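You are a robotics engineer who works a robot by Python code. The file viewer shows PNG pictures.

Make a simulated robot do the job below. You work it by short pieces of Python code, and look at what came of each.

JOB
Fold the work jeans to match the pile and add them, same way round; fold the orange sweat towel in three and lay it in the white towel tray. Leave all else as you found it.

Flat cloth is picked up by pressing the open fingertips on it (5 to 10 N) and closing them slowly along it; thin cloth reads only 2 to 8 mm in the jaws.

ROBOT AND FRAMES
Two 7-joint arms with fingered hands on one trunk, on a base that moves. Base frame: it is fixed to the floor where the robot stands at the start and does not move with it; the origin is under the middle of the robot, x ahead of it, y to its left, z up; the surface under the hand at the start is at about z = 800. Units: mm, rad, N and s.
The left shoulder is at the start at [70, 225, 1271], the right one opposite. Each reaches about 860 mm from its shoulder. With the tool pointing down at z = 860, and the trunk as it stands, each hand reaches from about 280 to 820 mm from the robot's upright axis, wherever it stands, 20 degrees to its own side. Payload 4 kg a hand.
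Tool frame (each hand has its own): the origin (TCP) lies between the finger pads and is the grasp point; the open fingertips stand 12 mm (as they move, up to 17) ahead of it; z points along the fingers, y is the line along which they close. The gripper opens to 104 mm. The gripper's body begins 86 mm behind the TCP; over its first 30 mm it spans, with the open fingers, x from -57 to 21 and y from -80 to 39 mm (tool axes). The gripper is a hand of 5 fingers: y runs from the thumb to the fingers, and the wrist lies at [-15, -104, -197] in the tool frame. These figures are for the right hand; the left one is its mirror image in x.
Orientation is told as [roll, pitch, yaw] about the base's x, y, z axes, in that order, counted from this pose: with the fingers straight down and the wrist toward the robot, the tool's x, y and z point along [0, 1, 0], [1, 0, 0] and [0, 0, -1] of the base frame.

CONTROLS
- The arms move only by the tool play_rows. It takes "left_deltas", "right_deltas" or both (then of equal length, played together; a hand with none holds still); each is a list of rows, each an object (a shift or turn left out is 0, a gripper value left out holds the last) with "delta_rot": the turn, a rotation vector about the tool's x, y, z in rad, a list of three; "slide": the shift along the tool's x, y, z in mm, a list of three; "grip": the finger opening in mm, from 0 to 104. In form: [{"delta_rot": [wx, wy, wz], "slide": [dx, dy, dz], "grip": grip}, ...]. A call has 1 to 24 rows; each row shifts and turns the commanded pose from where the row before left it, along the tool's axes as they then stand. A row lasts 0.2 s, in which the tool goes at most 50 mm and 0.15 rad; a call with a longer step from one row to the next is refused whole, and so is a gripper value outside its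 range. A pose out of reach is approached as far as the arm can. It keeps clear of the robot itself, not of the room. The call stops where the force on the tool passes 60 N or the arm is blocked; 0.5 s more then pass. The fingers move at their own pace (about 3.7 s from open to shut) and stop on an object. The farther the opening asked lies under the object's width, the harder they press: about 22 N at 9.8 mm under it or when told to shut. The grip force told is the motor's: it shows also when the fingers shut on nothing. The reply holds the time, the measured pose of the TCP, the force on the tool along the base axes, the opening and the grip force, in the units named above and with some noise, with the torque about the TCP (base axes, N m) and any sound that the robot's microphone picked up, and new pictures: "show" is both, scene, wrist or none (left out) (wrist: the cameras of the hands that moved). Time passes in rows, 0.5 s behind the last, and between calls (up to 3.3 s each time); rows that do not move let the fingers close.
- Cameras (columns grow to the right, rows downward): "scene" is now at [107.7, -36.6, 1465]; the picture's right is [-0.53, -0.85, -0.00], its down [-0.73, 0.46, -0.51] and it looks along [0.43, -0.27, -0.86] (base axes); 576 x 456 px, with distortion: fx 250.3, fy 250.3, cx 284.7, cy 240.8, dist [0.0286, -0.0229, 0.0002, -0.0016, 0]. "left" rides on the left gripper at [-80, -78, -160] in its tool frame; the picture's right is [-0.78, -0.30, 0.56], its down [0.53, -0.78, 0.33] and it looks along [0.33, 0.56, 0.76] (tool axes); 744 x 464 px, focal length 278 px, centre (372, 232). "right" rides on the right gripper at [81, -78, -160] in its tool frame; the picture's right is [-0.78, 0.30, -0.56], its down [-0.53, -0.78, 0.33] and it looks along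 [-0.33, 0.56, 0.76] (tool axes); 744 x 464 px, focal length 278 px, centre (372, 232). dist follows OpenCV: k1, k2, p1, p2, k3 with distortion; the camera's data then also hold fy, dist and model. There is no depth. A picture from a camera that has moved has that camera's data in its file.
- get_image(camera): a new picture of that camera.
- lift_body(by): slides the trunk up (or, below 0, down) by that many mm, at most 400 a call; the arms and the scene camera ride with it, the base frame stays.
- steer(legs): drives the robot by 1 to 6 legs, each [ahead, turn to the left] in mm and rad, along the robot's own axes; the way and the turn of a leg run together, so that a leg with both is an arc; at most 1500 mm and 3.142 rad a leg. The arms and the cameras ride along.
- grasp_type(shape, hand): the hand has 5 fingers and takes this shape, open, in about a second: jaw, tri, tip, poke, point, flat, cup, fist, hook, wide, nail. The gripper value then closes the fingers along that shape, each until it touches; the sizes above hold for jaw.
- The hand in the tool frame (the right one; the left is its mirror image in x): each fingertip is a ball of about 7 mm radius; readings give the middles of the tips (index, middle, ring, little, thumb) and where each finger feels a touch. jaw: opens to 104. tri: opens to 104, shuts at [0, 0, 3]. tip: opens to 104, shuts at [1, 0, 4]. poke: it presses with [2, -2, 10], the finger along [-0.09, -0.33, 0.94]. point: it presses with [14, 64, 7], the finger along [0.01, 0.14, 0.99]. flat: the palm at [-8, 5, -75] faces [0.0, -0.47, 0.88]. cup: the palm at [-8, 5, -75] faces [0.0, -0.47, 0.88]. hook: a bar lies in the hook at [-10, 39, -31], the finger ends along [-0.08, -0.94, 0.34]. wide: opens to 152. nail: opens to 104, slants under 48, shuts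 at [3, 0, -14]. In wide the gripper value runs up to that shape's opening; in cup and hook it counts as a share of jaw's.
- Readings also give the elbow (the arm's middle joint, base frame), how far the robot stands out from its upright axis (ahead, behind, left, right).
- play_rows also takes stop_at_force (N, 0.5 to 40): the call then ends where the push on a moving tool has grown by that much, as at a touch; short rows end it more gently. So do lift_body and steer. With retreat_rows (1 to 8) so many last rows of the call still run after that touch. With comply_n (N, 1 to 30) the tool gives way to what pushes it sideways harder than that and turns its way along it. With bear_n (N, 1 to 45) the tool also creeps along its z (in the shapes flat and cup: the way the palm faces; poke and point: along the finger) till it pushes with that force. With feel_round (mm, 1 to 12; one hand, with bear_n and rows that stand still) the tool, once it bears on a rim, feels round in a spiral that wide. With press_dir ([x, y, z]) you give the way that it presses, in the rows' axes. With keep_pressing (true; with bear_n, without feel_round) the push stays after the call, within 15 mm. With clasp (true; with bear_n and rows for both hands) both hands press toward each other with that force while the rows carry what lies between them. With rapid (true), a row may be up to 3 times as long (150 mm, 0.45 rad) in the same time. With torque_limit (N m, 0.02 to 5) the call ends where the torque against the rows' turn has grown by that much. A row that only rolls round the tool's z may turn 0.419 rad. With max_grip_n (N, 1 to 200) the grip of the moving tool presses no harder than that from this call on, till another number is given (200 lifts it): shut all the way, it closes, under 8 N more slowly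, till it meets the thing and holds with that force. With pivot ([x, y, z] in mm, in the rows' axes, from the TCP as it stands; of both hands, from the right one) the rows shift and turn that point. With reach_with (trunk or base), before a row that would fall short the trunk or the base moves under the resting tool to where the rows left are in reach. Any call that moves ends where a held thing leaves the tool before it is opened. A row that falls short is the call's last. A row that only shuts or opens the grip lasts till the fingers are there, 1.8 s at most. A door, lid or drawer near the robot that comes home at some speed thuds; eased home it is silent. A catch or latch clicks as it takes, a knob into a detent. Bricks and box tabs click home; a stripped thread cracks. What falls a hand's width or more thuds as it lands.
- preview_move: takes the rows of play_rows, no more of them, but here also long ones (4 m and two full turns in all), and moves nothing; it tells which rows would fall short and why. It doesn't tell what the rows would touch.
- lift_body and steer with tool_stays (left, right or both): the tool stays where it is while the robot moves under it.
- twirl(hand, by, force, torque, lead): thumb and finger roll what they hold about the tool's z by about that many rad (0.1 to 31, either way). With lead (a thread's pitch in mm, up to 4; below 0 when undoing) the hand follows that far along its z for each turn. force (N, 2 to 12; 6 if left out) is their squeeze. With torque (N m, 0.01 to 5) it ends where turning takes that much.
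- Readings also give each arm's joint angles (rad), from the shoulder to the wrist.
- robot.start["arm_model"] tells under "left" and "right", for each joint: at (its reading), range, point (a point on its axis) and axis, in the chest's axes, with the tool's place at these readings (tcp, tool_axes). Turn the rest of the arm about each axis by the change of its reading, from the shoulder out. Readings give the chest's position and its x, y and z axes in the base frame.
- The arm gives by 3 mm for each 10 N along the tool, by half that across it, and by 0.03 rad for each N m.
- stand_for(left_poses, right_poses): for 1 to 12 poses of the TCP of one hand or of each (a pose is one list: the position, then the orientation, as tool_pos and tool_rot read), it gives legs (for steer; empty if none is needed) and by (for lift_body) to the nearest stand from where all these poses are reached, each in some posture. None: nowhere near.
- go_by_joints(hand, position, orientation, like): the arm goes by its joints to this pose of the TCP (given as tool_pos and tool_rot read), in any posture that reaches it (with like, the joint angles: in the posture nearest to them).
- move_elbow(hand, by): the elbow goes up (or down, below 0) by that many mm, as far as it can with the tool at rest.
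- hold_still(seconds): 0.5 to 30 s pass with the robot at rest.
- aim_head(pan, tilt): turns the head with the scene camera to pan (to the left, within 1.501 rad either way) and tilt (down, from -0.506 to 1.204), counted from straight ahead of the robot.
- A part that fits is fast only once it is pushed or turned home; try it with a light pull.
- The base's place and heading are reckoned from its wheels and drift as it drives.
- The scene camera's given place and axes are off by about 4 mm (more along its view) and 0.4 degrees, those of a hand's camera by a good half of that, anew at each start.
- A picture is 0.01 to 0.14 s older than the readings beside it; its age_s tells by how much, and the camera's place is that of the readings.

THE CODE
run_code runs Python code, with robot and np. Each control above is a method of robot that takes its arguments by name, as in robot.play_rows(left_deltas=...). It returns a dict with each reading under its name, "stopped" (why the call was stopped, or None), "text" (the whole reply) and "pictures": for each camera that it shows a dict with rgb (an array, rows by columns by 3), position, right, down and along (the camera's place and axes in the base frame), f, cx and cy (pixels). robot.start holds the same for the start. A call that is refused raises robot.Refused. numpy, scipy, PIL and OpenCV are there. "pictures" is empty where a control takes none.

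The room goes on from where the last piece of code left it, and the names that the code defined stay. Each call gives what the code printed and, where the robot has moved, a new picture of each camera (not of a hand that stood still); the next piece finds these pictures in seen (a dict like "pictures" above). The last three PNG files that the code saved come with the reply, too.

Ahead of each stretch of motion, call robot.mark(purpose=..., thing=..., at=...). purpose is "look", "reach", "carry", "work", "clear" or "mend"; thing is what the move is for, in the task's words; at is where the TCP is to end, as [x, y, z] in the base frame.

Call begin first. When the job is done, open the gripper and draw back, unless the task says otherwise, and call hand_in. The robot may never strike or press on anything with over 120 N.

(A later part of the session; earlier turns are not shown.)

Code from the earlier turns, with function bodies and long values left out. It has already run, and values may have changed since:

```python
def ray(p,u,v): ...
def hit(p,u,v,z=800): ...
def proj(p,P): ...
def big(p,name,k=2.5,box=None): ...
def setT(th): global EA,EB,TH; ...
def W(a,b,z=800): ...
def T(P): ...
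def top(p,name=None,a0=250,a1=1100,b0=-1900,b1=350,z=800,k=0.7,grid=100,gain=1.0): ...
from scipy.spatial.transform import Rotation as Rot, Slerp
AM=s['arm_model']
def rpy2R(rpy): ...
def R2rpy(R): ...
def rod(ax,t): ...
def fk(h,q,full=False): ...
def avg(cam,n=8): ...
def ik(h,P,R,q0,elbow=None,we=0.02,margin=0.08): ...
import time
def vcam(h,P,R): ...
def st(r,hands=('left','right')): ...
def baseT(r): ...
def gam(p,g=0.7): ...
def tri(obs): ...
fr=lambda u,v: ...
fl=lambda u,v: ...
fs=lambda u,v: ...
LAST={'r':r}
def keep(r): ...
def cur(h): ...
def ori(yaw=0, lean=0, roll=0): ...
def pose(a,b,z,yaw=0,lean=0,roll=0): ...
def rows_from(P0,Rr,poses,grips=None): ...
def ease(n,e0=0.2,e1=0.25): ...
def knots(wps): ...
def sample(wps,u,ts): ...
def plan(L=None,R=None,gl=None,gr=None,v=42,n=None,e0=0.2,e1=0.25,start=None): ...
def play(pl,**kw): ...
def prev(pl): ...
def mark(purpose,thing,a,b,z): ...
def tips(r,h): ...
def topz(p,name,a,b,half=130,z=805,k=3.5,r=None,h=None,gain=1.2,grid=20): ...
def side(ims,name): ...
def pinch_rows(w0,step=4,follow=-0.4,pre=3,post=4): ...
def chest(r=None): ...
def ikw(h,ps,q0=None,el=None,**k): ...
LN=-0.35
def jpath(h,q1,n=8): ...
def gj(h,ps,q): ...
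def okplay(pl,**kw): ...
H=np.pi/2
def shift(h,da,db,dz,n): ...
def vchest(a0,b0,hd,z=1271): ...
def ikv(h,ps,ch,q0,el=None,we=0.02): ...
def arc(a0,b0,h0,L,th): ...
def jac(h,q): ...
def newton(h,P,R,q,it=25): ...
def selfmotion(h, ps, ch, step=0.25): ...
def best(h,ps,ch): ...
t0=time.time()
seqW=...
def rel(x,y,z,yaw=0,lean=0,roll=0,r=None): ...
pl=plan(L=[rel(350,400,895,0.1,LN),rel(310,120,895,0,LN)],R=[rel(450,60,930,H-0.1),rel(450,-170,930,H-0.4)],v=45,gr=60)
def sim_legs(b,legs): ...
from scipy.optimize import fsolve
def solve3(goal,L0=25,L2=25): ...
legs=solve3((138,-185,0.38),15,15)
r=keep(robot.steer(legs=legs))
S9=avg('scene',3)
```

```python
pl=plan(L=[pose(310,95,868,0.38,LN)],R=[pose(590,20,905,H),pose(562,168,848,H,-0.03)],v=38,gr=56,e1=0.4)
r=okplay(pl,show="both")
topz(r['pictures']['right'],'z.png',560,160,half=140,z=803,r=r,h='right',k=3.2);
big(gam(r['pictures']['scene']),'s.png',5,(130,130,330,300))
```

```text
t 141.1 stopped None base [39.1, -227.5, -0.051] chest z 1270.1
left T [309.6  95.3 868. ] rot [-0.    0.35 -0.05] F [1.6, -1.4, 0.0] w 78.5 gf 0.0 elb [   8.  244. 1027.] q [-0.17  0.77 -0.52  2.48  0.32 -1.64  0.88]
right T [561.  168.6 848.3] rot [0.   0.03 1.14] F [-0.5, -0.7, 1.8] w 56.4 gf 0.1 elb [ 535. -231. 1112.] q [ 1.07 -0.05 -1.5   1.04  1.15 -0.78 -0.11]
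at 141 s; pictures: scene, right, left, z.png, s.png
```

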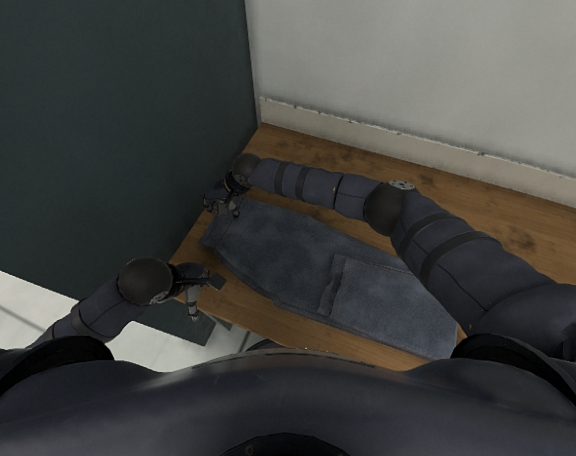

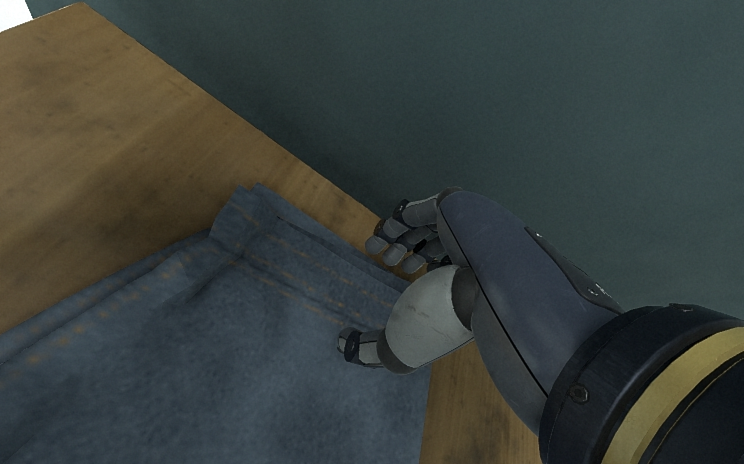

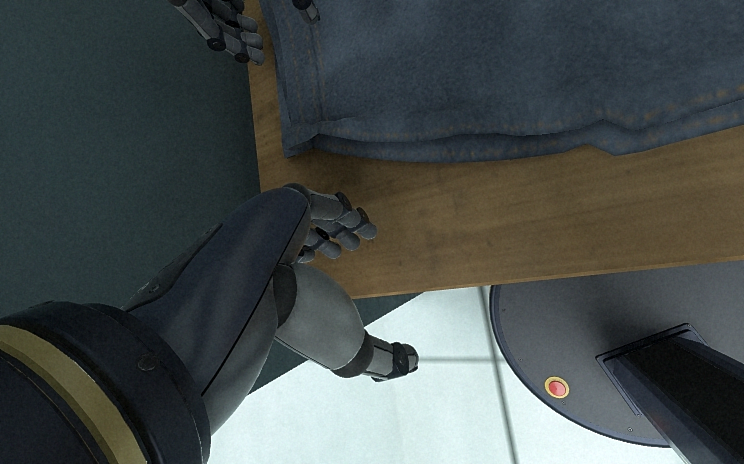

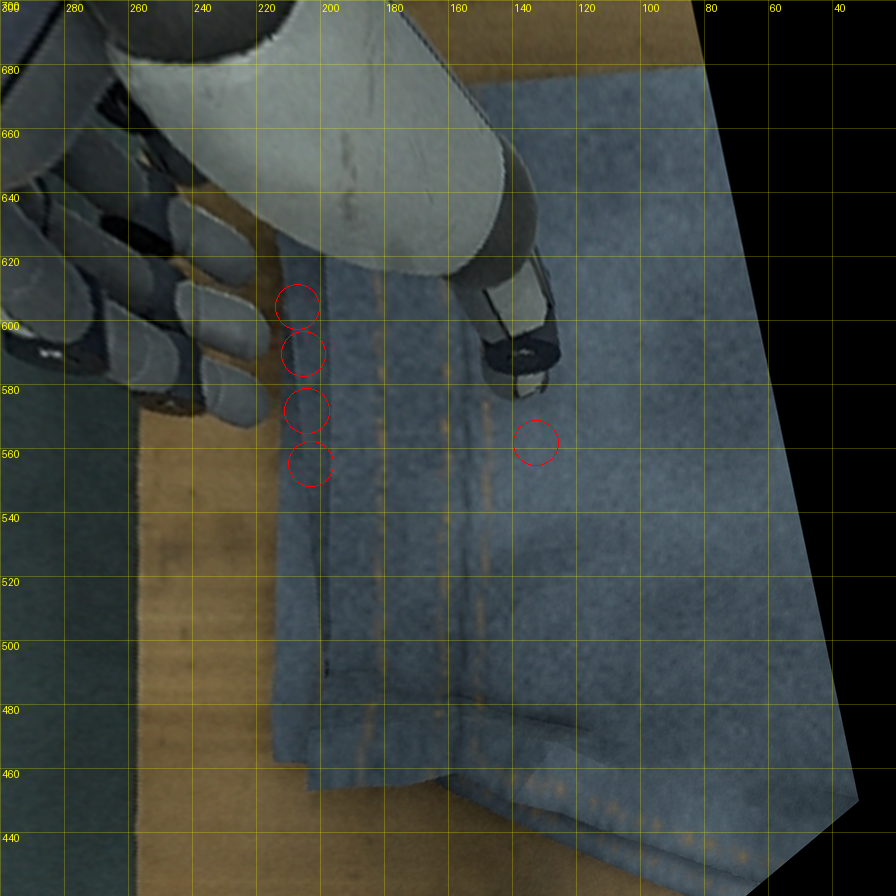

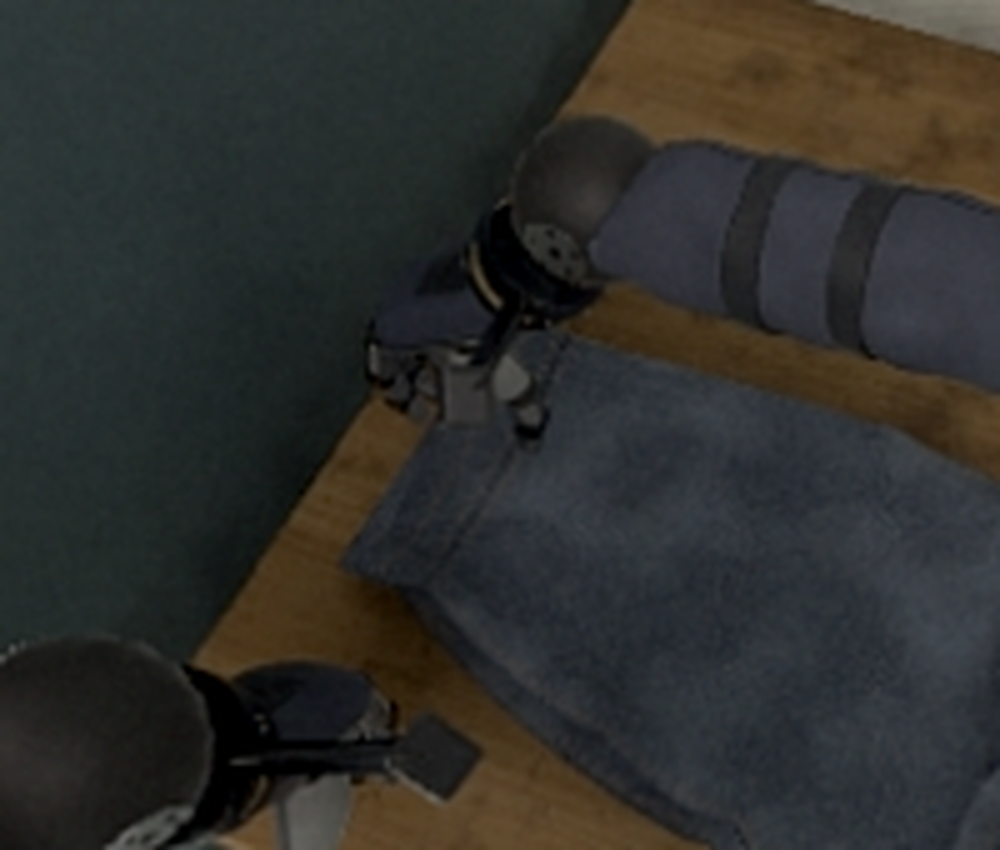

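```python
r=okplay(plan(R=[pose(558,183,832,H,-0.05),pose(558,185,819,H,-0.06)],v=10))
mark("work","the work jeans: pinch the waistband, both halves",558,160,815)
r=play({'right_deltas':pinch_rows(56,follow=-0.5,pre=6,post=3)},bear_n=8,show="both")
print(r['right_fingertips'])
big(gam(r['pictures']['right']),'r.png',3,(130,130,560,464))
Ll=avg('left',2); big(gam(Ll),'l.png',5,(180,0,460,200))
```

```text
t 142.6 stopped None base [39.1, -227.5, -0.051] chest z 1270.1
right T [558.1 185.3 818.8] rot [-0.01  0.06  1.14] F [0.1, 0.7, 1.1] w 56.4 gf 0.1 elb [ 511. -201. 1105.] q [ 1.03 -0.16 -1.5   0.84  1.18 -0.75 -0.21]
t 147.1 stopped None base [39.1, -227.5, -0.051] chest z 1270.1
right T [558.6 162.9 815. ] rot [-0.    0.05  1.14] F [2.4, 1.7, 8.3] w 15.8 gf 21.6 elb [ 522. -227. 1097.] q [ 1.01 -0.07 -1.51  0.96  1.14 -0.75 -0.17]
[[6.2, 16.9, 3.6], [-11.0, 16.3, 5.0], [-26.6, 12.9, 1.5], [-42.4, 13.4, -11.6], [0.5, -3.3, -0.8]]
at 147 s; pictures: scene, right, r.png, l.png
```

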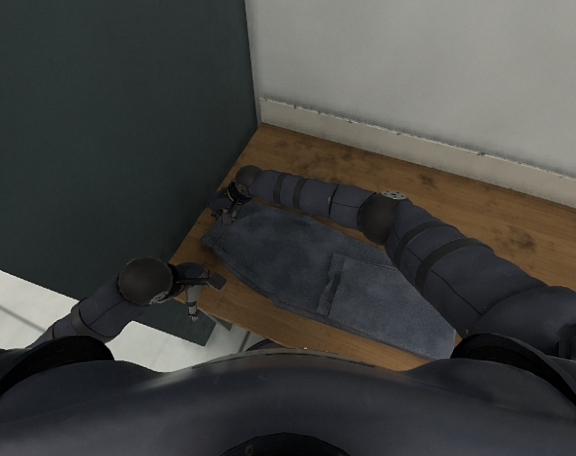

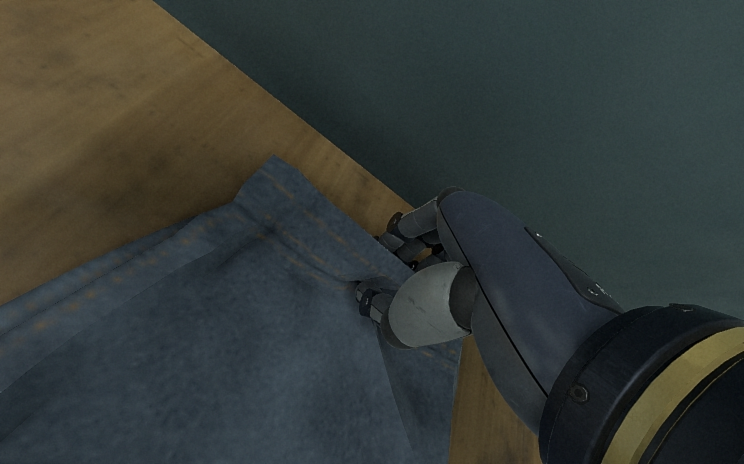

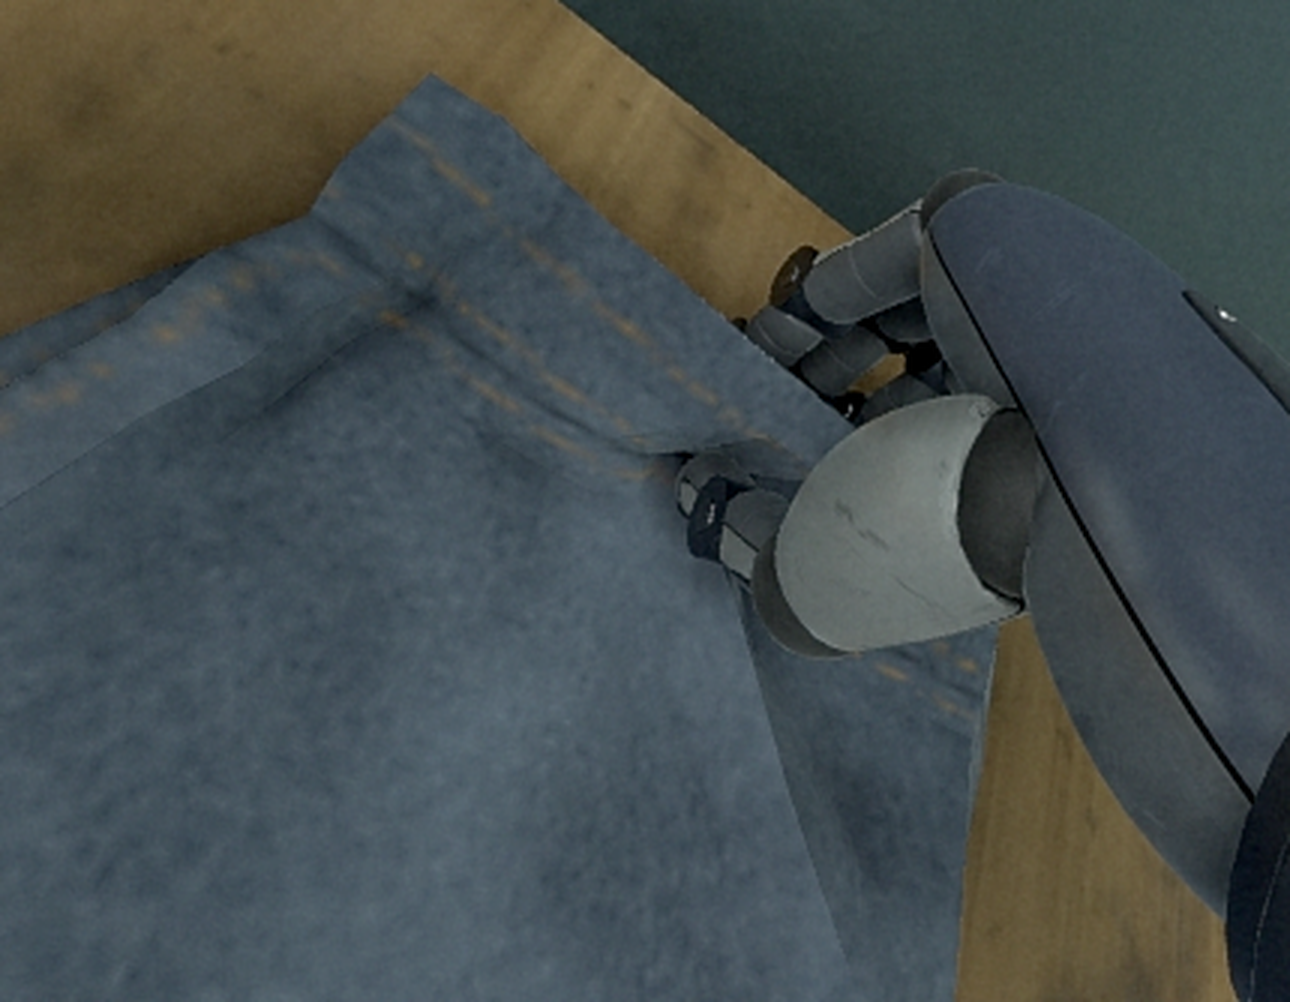

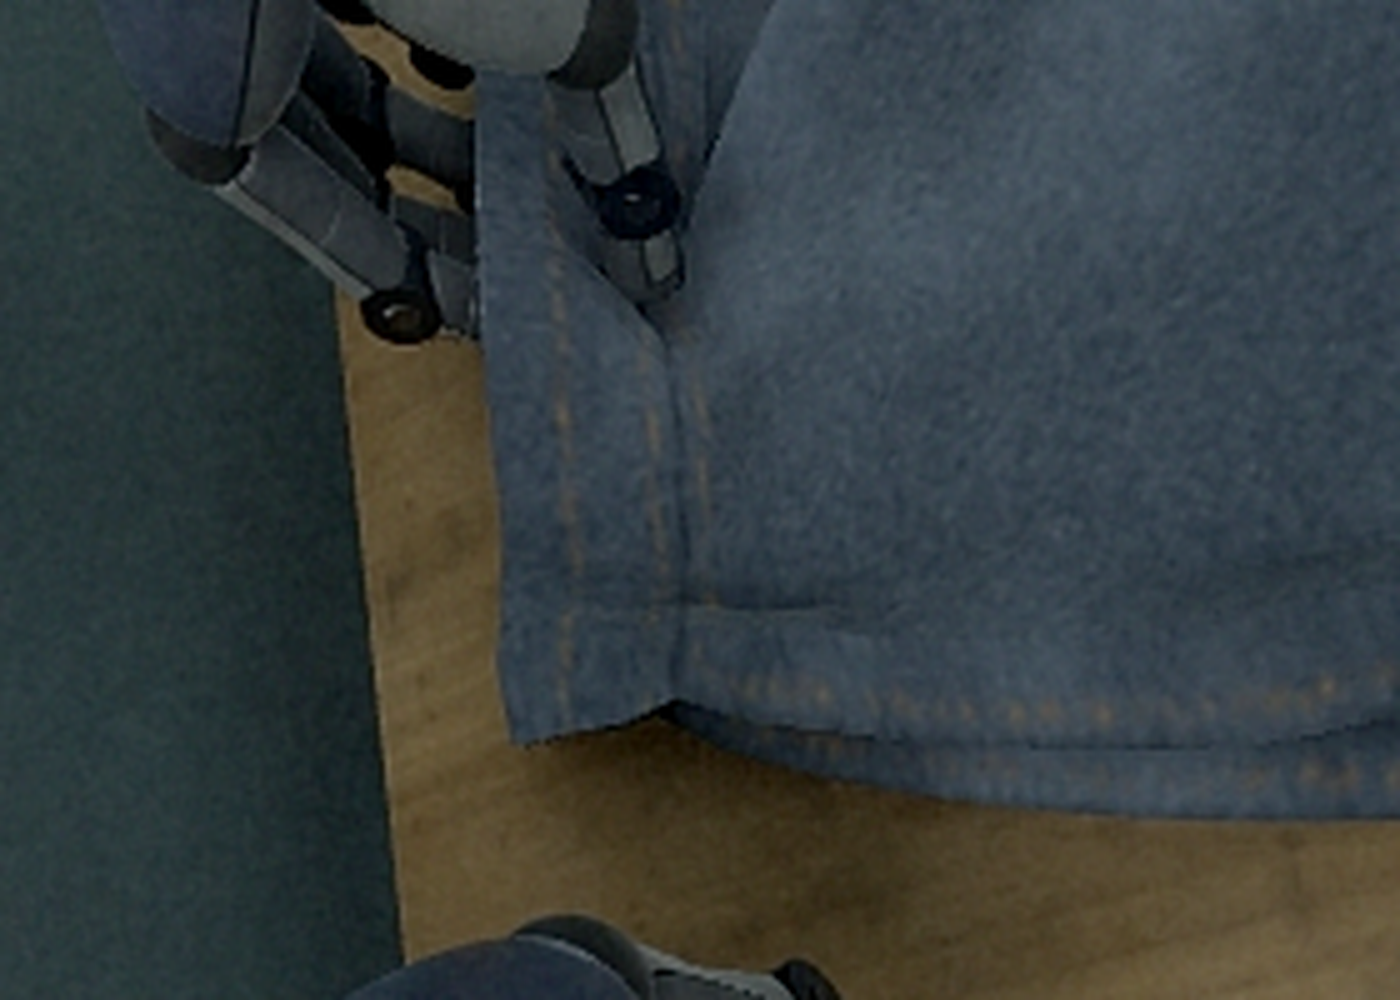

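```python
mark("work","the work jeans: fold the waist third on top",558,-462,845)
pl=plan(R=[pose(558,140,875,H,-0.1),pose(558,85,950,H,-0.15)],v=30,e1=0.1)
r=okplay(pl,show="both")
Ll=avg('left',2); big(gam(Ll),'l.png',3,(200,0,700,260))
```

```text
t 149.0 stopped None base [39.1, -227.5, -0.051] chest z 1270.4
right T [558.2  83.  944.7] rot [-0.    0.15  1.13] F [-1.1, -0.1, -1.4] w 10.2 gf 22.0 elb [ 583. -301. 1157.] q [ 1.21  0.2  -1.45  1.51  1.16 -1.1   0.11]
at 149 s; pictures: scene, right, l.png
```

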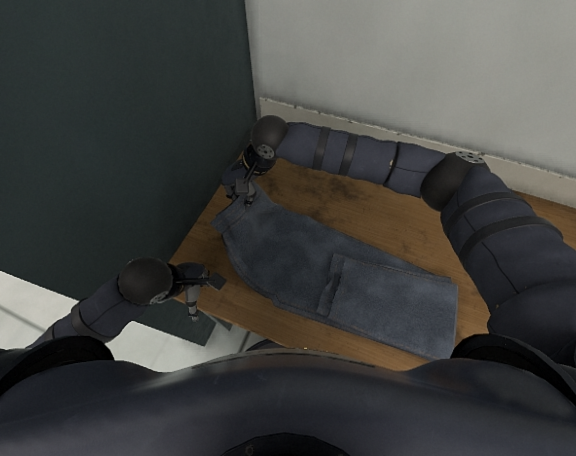

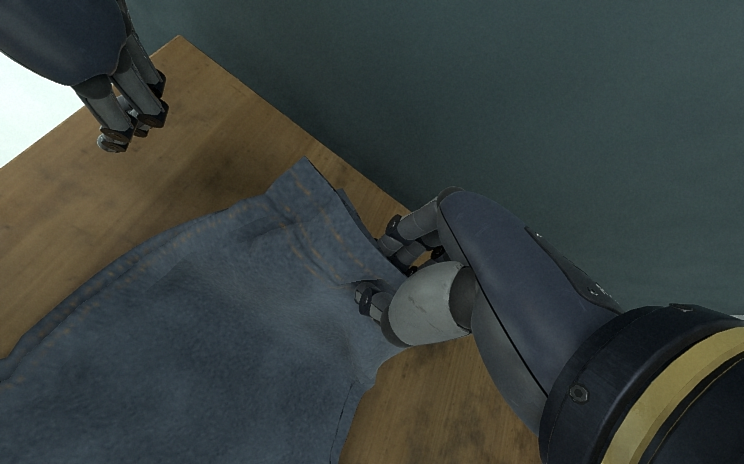

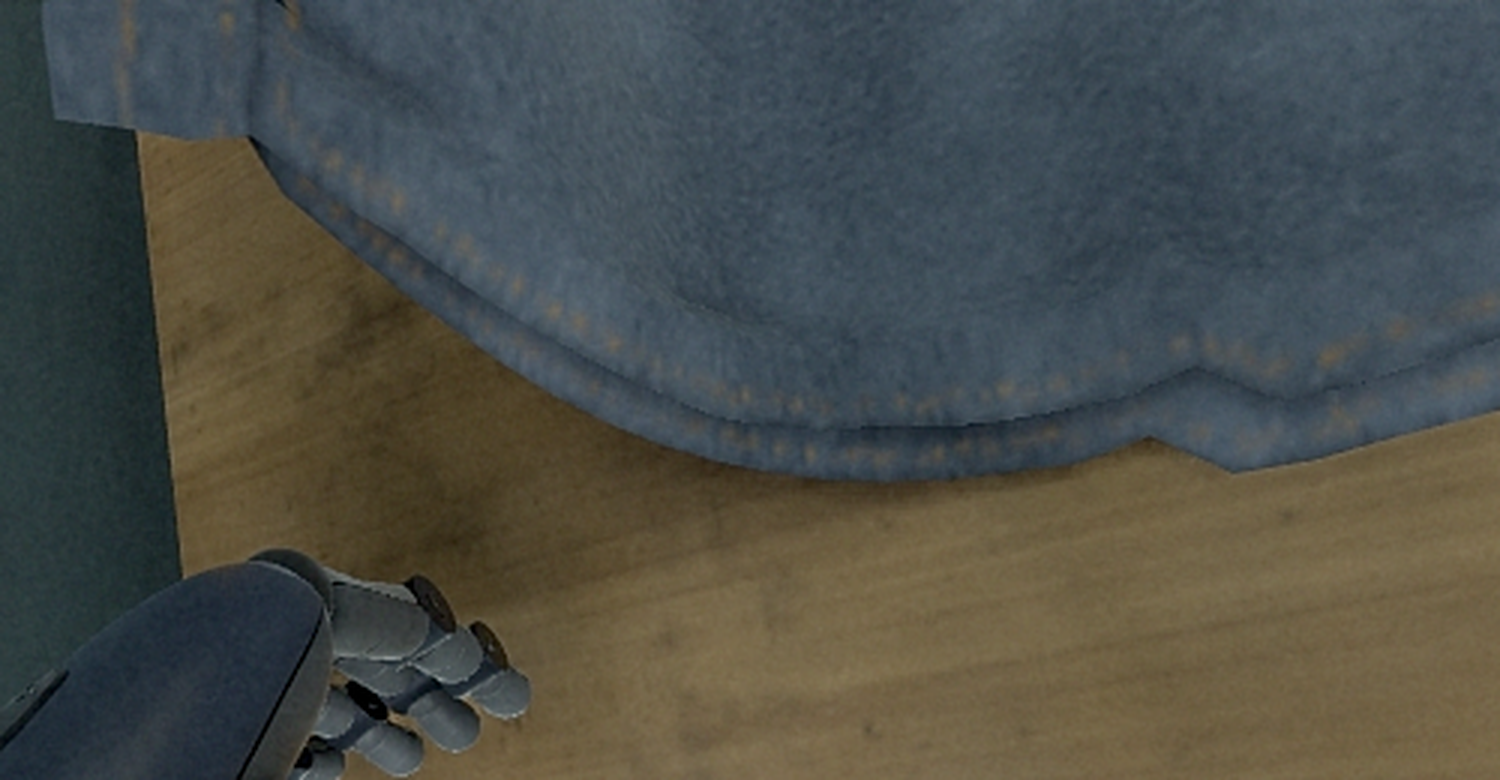

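```python
pl=plan(R=[pose(558,-30,1040,H,-0.15),pose(558,-170,1072,H,0.0),pose(558,-300,1035,H,0.2),pose(558,-400,955,H,0.42),pose(558,-452,880,H,0.6)],v=40,e0=0.1)
r=okplay(pl,show="both")
S9=avg('scene',3); top(gam(S9),'t5.png',z=815,b0=-700,b1=0,a0=280,a1=800,k=2,grid=50)
```

```text
t 154.6 stopped None base [39.1, -227.5, -0.051] chest z 1270.1
right T [ 557.4 -451.4  882.4] rot [ 0.01 -0.59  1.14] F [0.2, 1.7, -0.7] w 7.9 gf 21.9 elb [ 270. -611. 1043.] q [-0.48  0.69  0.55  1.52  2.05 -1.6  -1.72]
at 155 s; pictures: scene, right, t5.png
```

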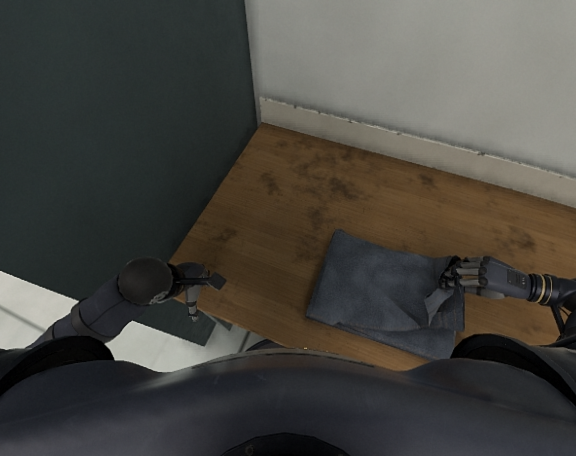

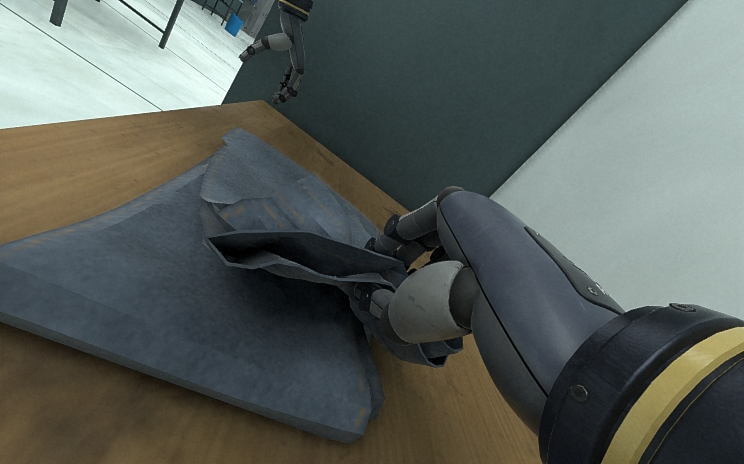

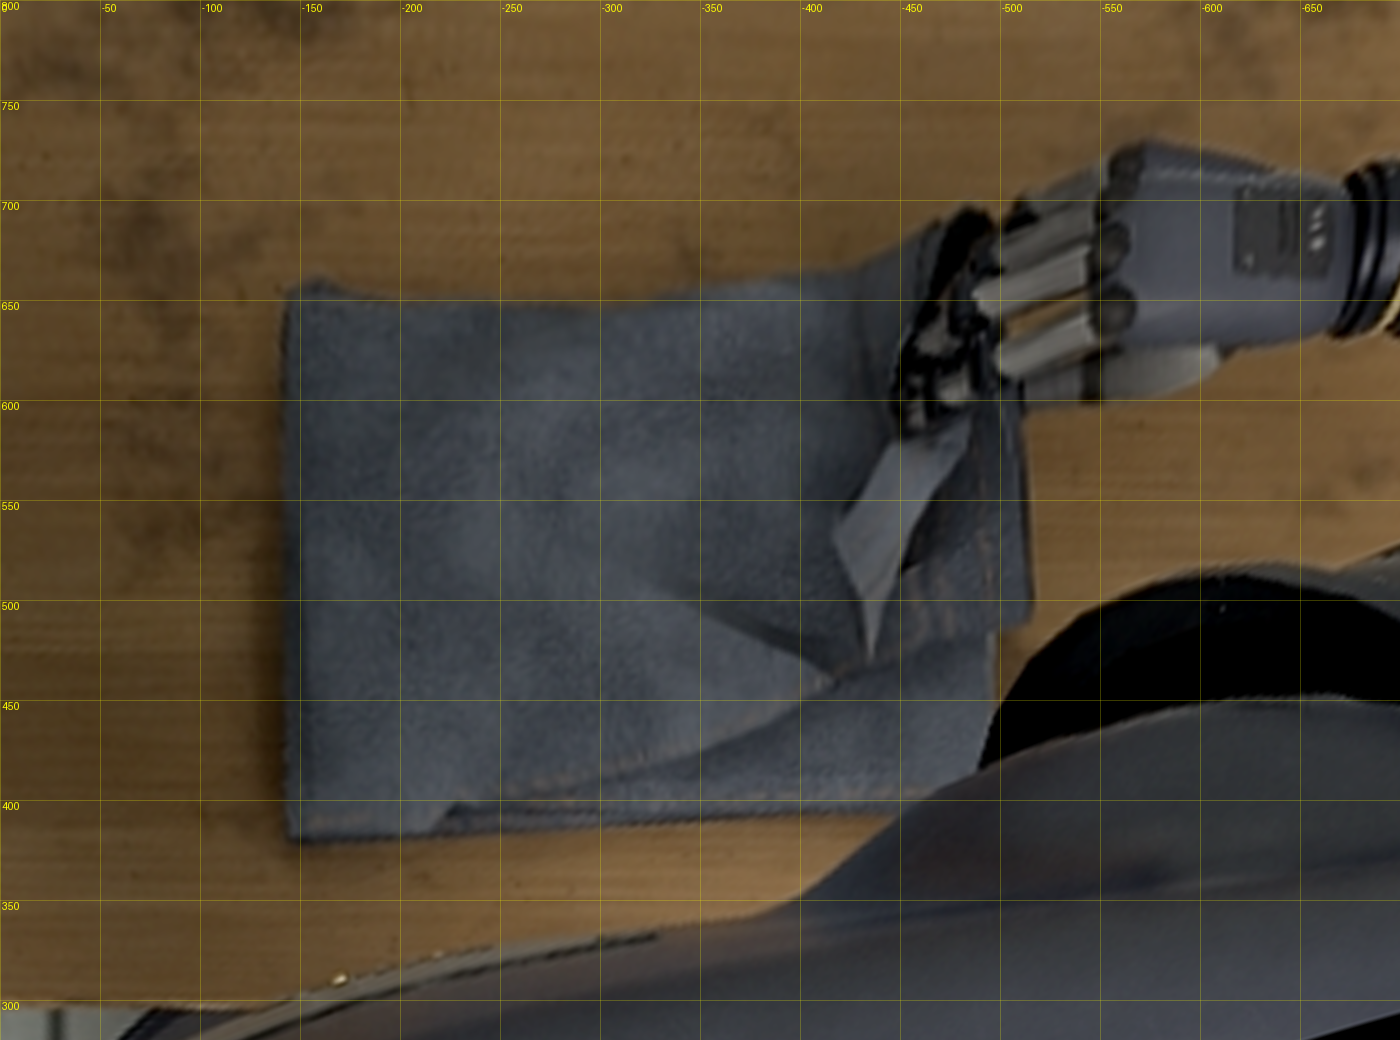

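```python
r=okplay(plan(R=[pose(562,-474,860,H,0.55),pose(563,-487,840,H,0.45)],v=14))
mark("clear","the work jeans: waistband",560,-590,880)
r=play({'right_deltas':[{'grip':36.0}]})
pl=plan(R=[pose(558,-497,838,H,0.1),pose(552,-520,838,H,-0.1),pose(548,-555,846,H,-0.15),pose(540,-590,880,H,-0.05)],gr=60,v=16)
r=okplay(pl,show="both")
S9=avg('scene',3); top(gam(S9),'t5.png',z=815,b0=-700,b1=0,a0=280,a1=800,k=2,grid=50)
```

```text
t 156.9 stopped None base [39.1, -227.5, -0.051] chest z 1270.1
right T [ 563.2 -486.4  840.8] rot [-0.01 -0.45  1.14] F [0.3, 1.9, -1.0] w 7.6 gf 22.3 elb [ 280. -615. 1047.] q [-0.46  0.73  0.52  1.41  1.94 -1.58 -1.81]
t 158.0 stopped None base [39.1, -227.5, -0.051] chest z 1270.1
right T [ 563.  -487.5  840.7] rot [-0.01 -0.45  1.14] F [-0.7, -0.4, -1.1] w 37.6 gf 0.1 elb [ 280. -615. 1048.] q [-0.46  0.73  0.52  1.41  1.94 -1.58 -1.81]
t 163.3 stopped None base [39.1, -227.5, -0.051] chest z 1271.1
right T [ 540.  -590.1  879.5] rot [0.01 0.05 1.14] F [-1.1, -0.8, 0.2] w 59.1 gf 0.0 elb [ 248. -661. 1116.] q [-0.79  0.85  0.79  1.68  1.67 -1.52 -1.62]
at 163 s; pictures: scene, right, t5.png
```

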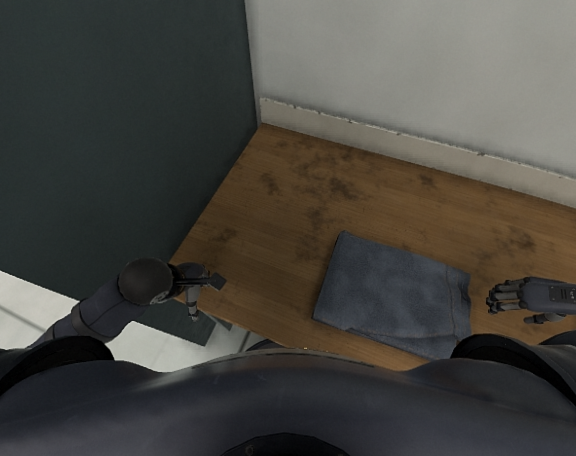

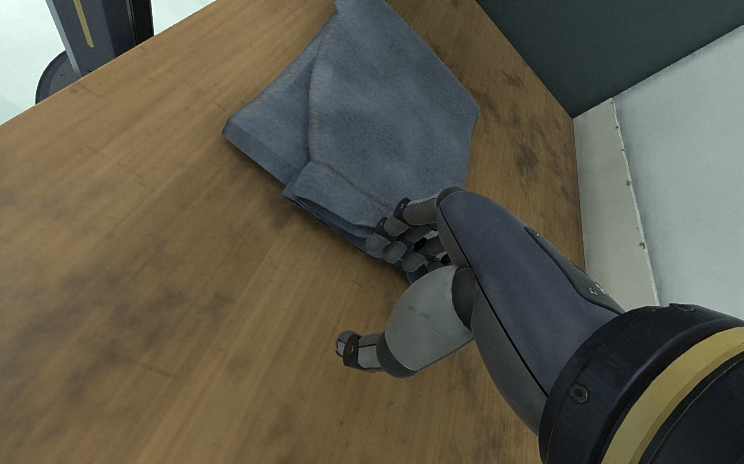

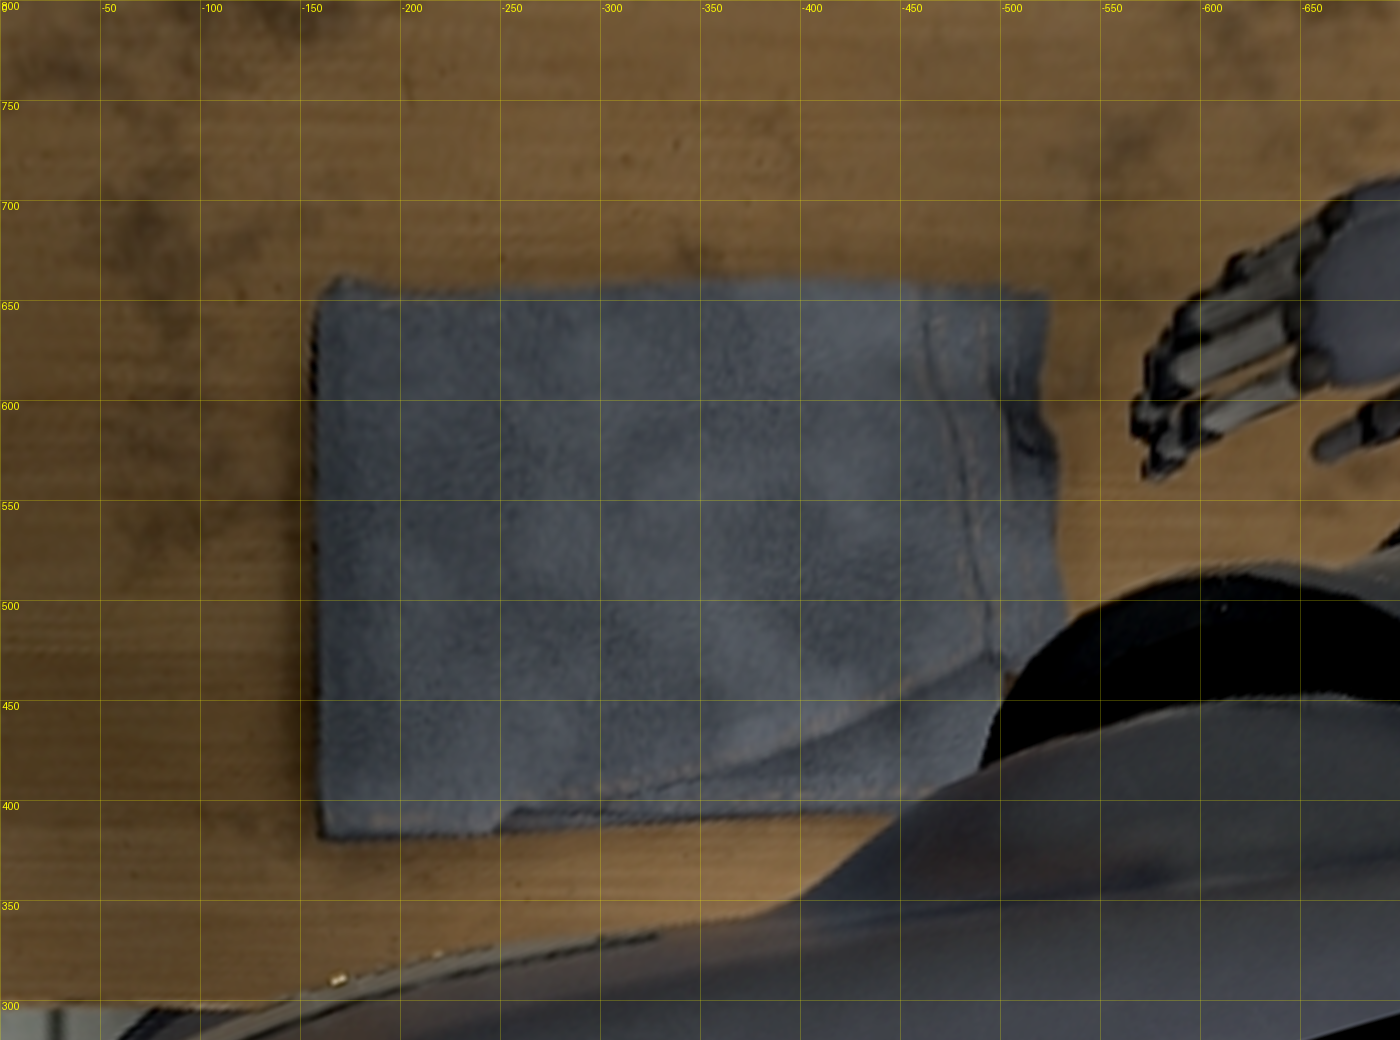

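```python
Rr=avg('right',4); topz(gam(Rr),'z.png',520,-470,half=170,z=810,k=2.8,gain=1)
def scoop_pose(a,bf,zf,w,yaw,ztab=799.6,maxlean=0.75):
    # fingertips fixed at (bf, zf) along the closing line; thumb tip on the table
    yf,zff,yt,zt=w/2+7,4.5,-(w/2+7.5),2.7
    d=np.hypot(yf-yt,zff-zt); l=np.arcsin(min(0.95,(zf-(ztab+7))/d))+np.arctan2(zff-zt,yf-yt); l=min(l,maxlean)
    R=ori(yaw,l); return W(a,bf,zf)-R@np.array([0,yf,zff]),R,l
for w in (84,60,40,24,16): P,R,l=scoop_pose(520,-460,821,w,H); print(w,T(P).round(1),round(l,2))
pl=plan(R=[pose(520,-515,860,H,0.1),scoop_pose(520,-460,821,84,H)[:2],scoop_pose(520,-460,821,16,H)[:2],pose(520,-420,930,H,0.6),pose(520,-360,1050,H,0.4),pose(520,-330,1190,H-0.2,0.3)])
prev(pl)
```

```text
84 [ 520.  -509.1  817.4] 0.16
60 [ 520.  -497.1  817.4] 0.22
40 [ 520.  -487.1  817.3] 0.3
24 [ 520.  -479.1  817.2] 0.43
16 [ 520.  -475.1  817. ] 0.55
24 rows: every row is in reach
right fingertips at the last pose, as now bent (base frame): [[349.0, -485.0, 1198.0], [363.0, -495.0, 1198.0], [376.0, -506.0, 1202.0], [386.0, -516.0, 1214.0], [311.0, -547.0, 1177.0]]
at 163 s; pictures: scene, z.png
```

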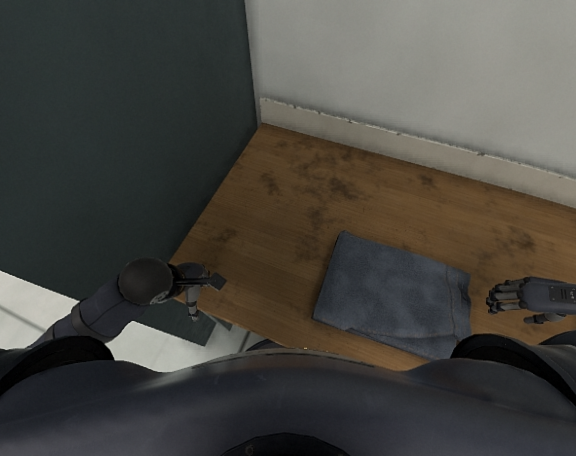

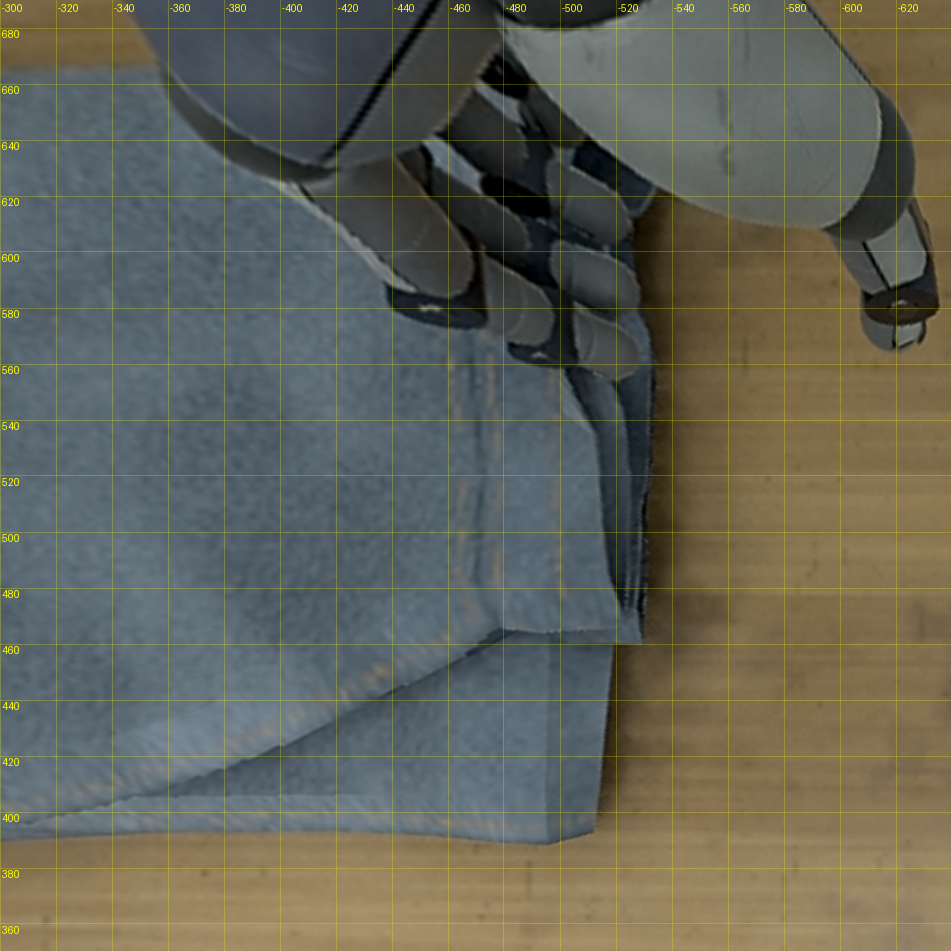

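```python
mark("reach","the folded work jeans",520,-510,820)
pl=plan(R=[pose(524,-535,872,H,0.05),pose(520,-511,850,H,0.08),pose(520,-511,828,H,0.08)],gr=84,v=18)
r=okplay(pl)
r=play({'right_deltas':[{}]*6},bear_n=5,show="wrist"); print(tips(r,'right'),r['right_fingertips'])
```

```text
t 165.4 stopped None base [39.1, -227.5, -0.051] chest z 1269.4
right T [ 520.8 -510.7  828.9] rot [-0.   -0.08  1.14] F [-0.6, -1.1, 0.9] w 81.8 gf 0.0 elb [ 231. -637. 1079.] q [-0.72  0.73  0.6   1.74  1.66 -1.4  -1.63]
t 167.0 stopped None base [39.1, -227.5, -0.051] chest z 1269.4
right T [ 520.1 -510.3  824.9] rot [-0.01 -0.09  1.14] F [-1.0, -1.3, 3.0] w 81.8 gf 0.1 elb [ 231. -636. 1077.] q [-0.71  0.73  0.59  1.73  1.66 -1.4  -1.64]
[[ 513.66 -461.27  824.93]
 [ 531.15 -461.66  825.99]
 [ 548.63 -461.35  829.42]
 [ 562.26 -463.17  843.38]
 [ 519.97 -560.34  818.03]] [[6.5, 48.9, 4.2], [-11.0, 48.6, 3.2], [-28.5, 49.2, -0.1], [-42.2, 48.6, -14.1], [0.2, -50.4, 2.5]]
at 167 s; pictures: scene, right
```

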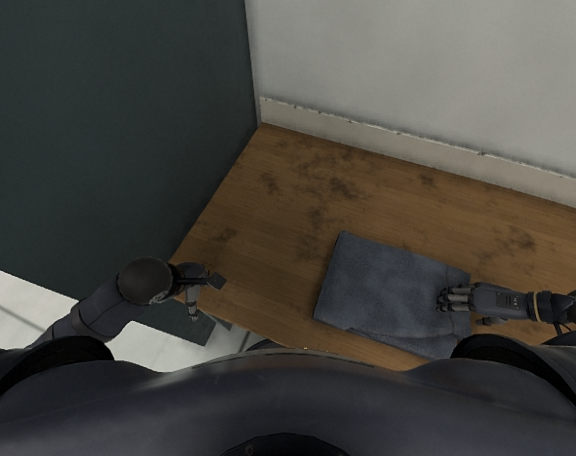

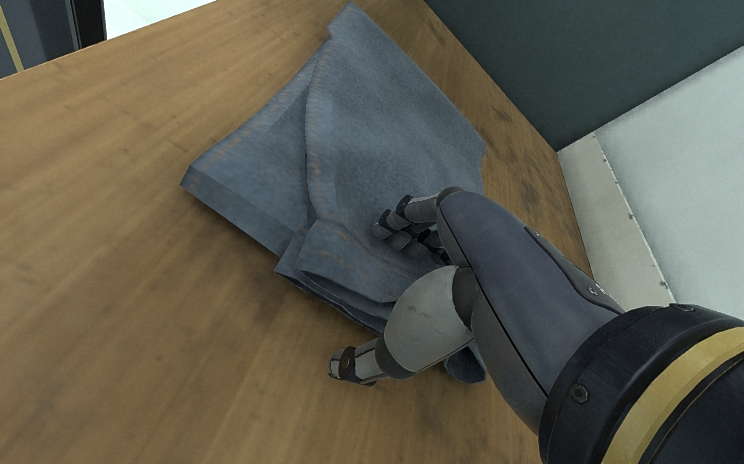

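```python
mark("work","the folded work jeans: grasp all layers at the waistband end",520,-478,818)
P0,Rr0=cur('right')
ws=[82,82]+list(range(78,42,-4))
ps=[scoop_pose(520,-461,823.5,w,H,ztab=800.2) for w in ws]
ps[0]=((P0+ps[0][0])/2,Slerp([0,1],Rot.from_matrix([Rr0,ps[0][1]]))(0.5).as_matrix(),0)
CMD=ps[-1][:2]
r=play({'right_deltas':rows_from(P0,Rr0,[p[:2] for p in ps],[None,None]+ws[2:])},show="wrist"); print(tips(r,'right'))
big(gam(r['pictures']['right']),'r.png',3,(130,130,560,464))
```

```text
t 169.7 stopped None base [39.1, -227.5, -0.051] chest z 1269.3
right T [ 519.8 -490.9  819.8] rot [ 0.01 -0.3   1.14] F [0.7, -0.7, 4.7] w 39.6 gf 3.4 elb [ 238. -622. 1057.] q [-0.63  0.68  0.56  1.59  1.81 -1.48 -1.77]
[[ 513.63 -462.2   824.47]
 [ 530.22 -461.32  824.82]
 [ 546.96 -465.57  826.93]
 [ 562.86 -468.97  838.83]
 [ 519.29 -510.34  811.63]]
at 170 s; pictures: scene, right, r.png
```

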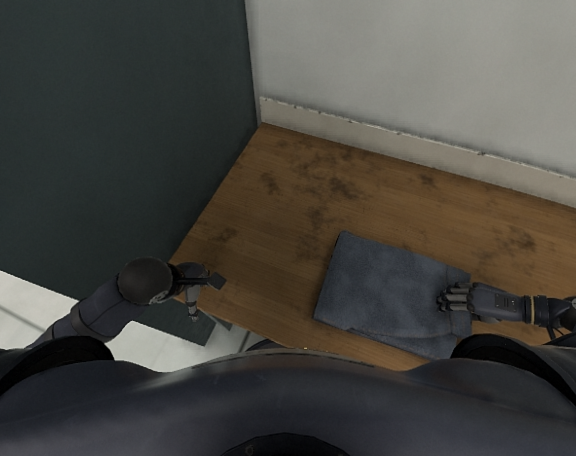

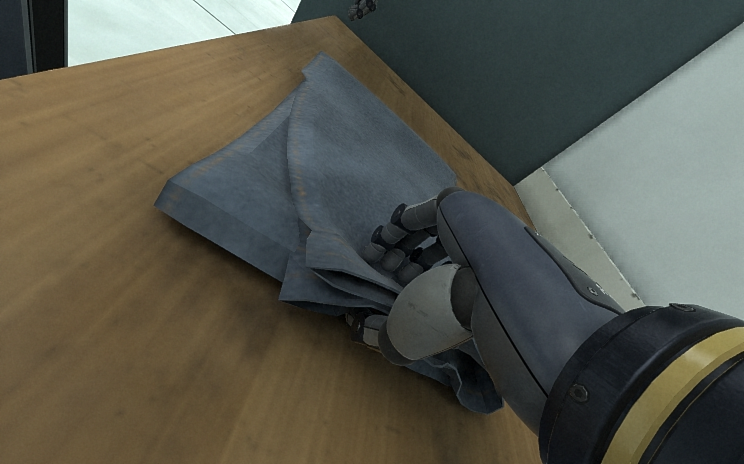

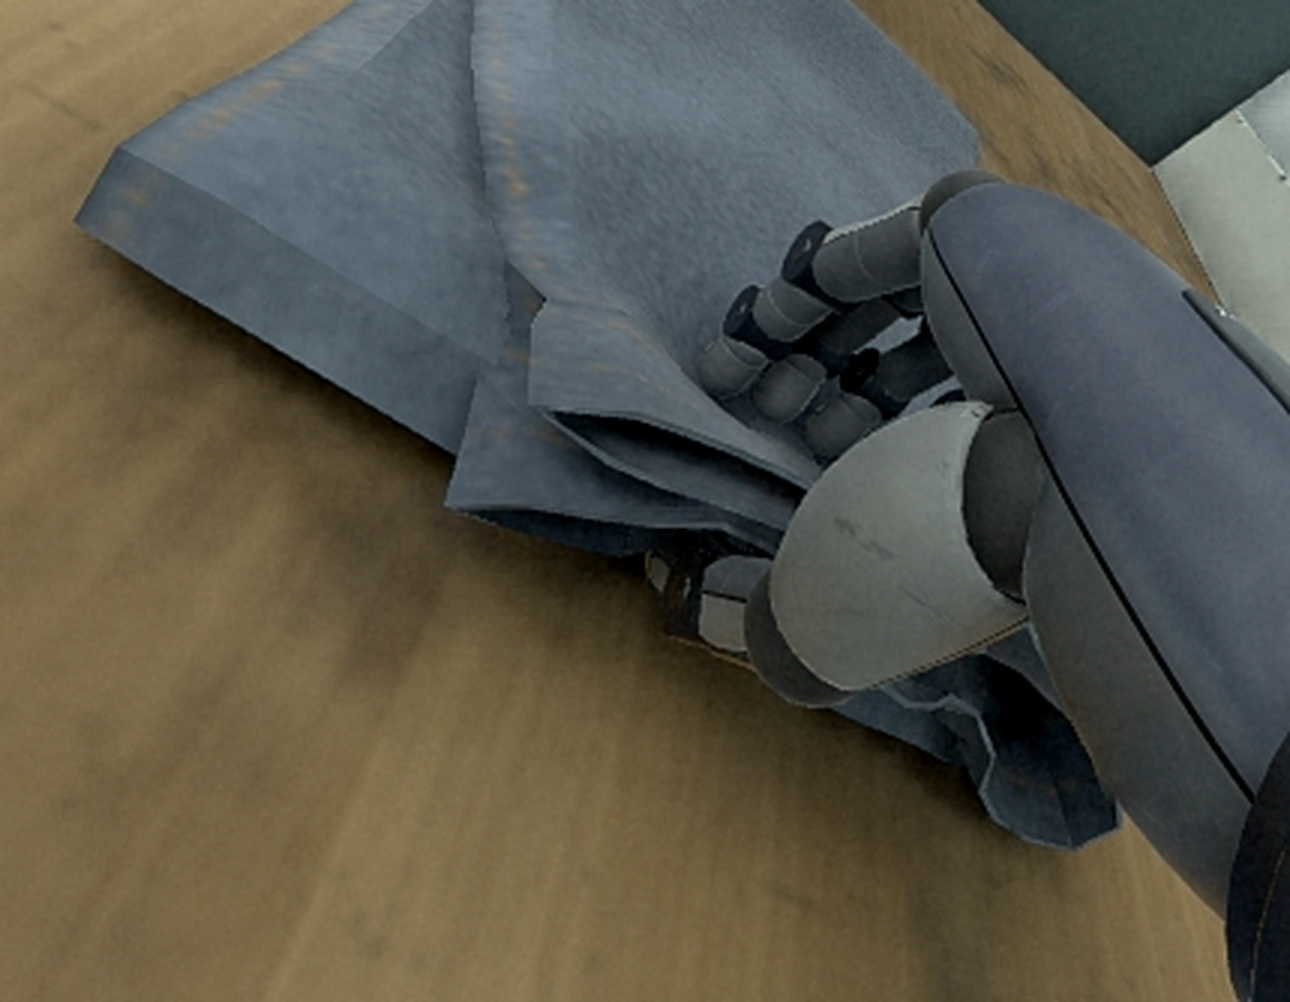

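```python
def about_tips(h,dl,n,dz=0,grips=None):
    r=LAST['r']; tp=np.mean(r[h+'_fingertips'][:2],0); tp[0]=0
    P,R=cur(h); piv=P+R@tp; ps=[]
    for i in range(1,n+1):
        Rn=R@rod([1,0,0],-dl*i/n*SG); ps.append((piv-Rn@tp+[0,0,dz*i/n],Rn))
    return rows_from(P,R,ps,grips)
SG=1
d=Rot.from_matrix(ori(H,0.3).T@ori(H,0.4)).as_rotvec(); SG=-np.sign(d[0]); print(d,SG)
r=play({'right_deltas':about_tips('right',0.12,2)+[{}]},show="none"); print(tips(r,'right'))
r=play({'right_deltas':about_tips('right',0.12,3,grips=[38,34,30])},show="wrist"); print(tips(r,'right'))
big(gam(r['pictures']['right']),'r.png',3,(130,130,560,464))
```

```text
[-0.1 -0.   0. ] 1.0
t 170.9 stopped None base [39.0, -227.5, -0.051] chest z 1269.5
right T [ 520.4 -491.7  820.2] rot [-0.01 -0.41  1.14] F [-1.8, -1.6, 13.1] w 38.6 gf 0.2 elb [ 243. -615. 1049.] q [-0.58  0.67  0.56  1.48  1.9  -1.55 -1.86]
[[ 514.31 -466.05  828.32]
 [ 531.42 -464.58  827.3 ]
 [ 548.61 -470.02  828.59]
 [ 563.26 -474.43  841.14]
 [ 519.81 -511.25  809.42]]
t 172.0 stopped None base [39.1, -227.5, -0.05] chest z 1269.4
right T [ 520.  -488.5  815. ] rot [-0.   -0.54  1.14] F [0.3, 0.6, 7.8] w 28.7 gf 4.8 elb [ 254. -605. 1038.] q [-0.51  0.65  0.53  1.35  1.97 -1.64 -1.94]
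[[ 513.47 -469.01  822.87]
 [ 530.15 -465.97  823.98]
 [ 548.17 -470.82  824.44]
 [ 562.88 -477.09  835.59]
 [ 518.81 -497.77  809.44]]
at 172 s; pictures: scene, right, r.png
```

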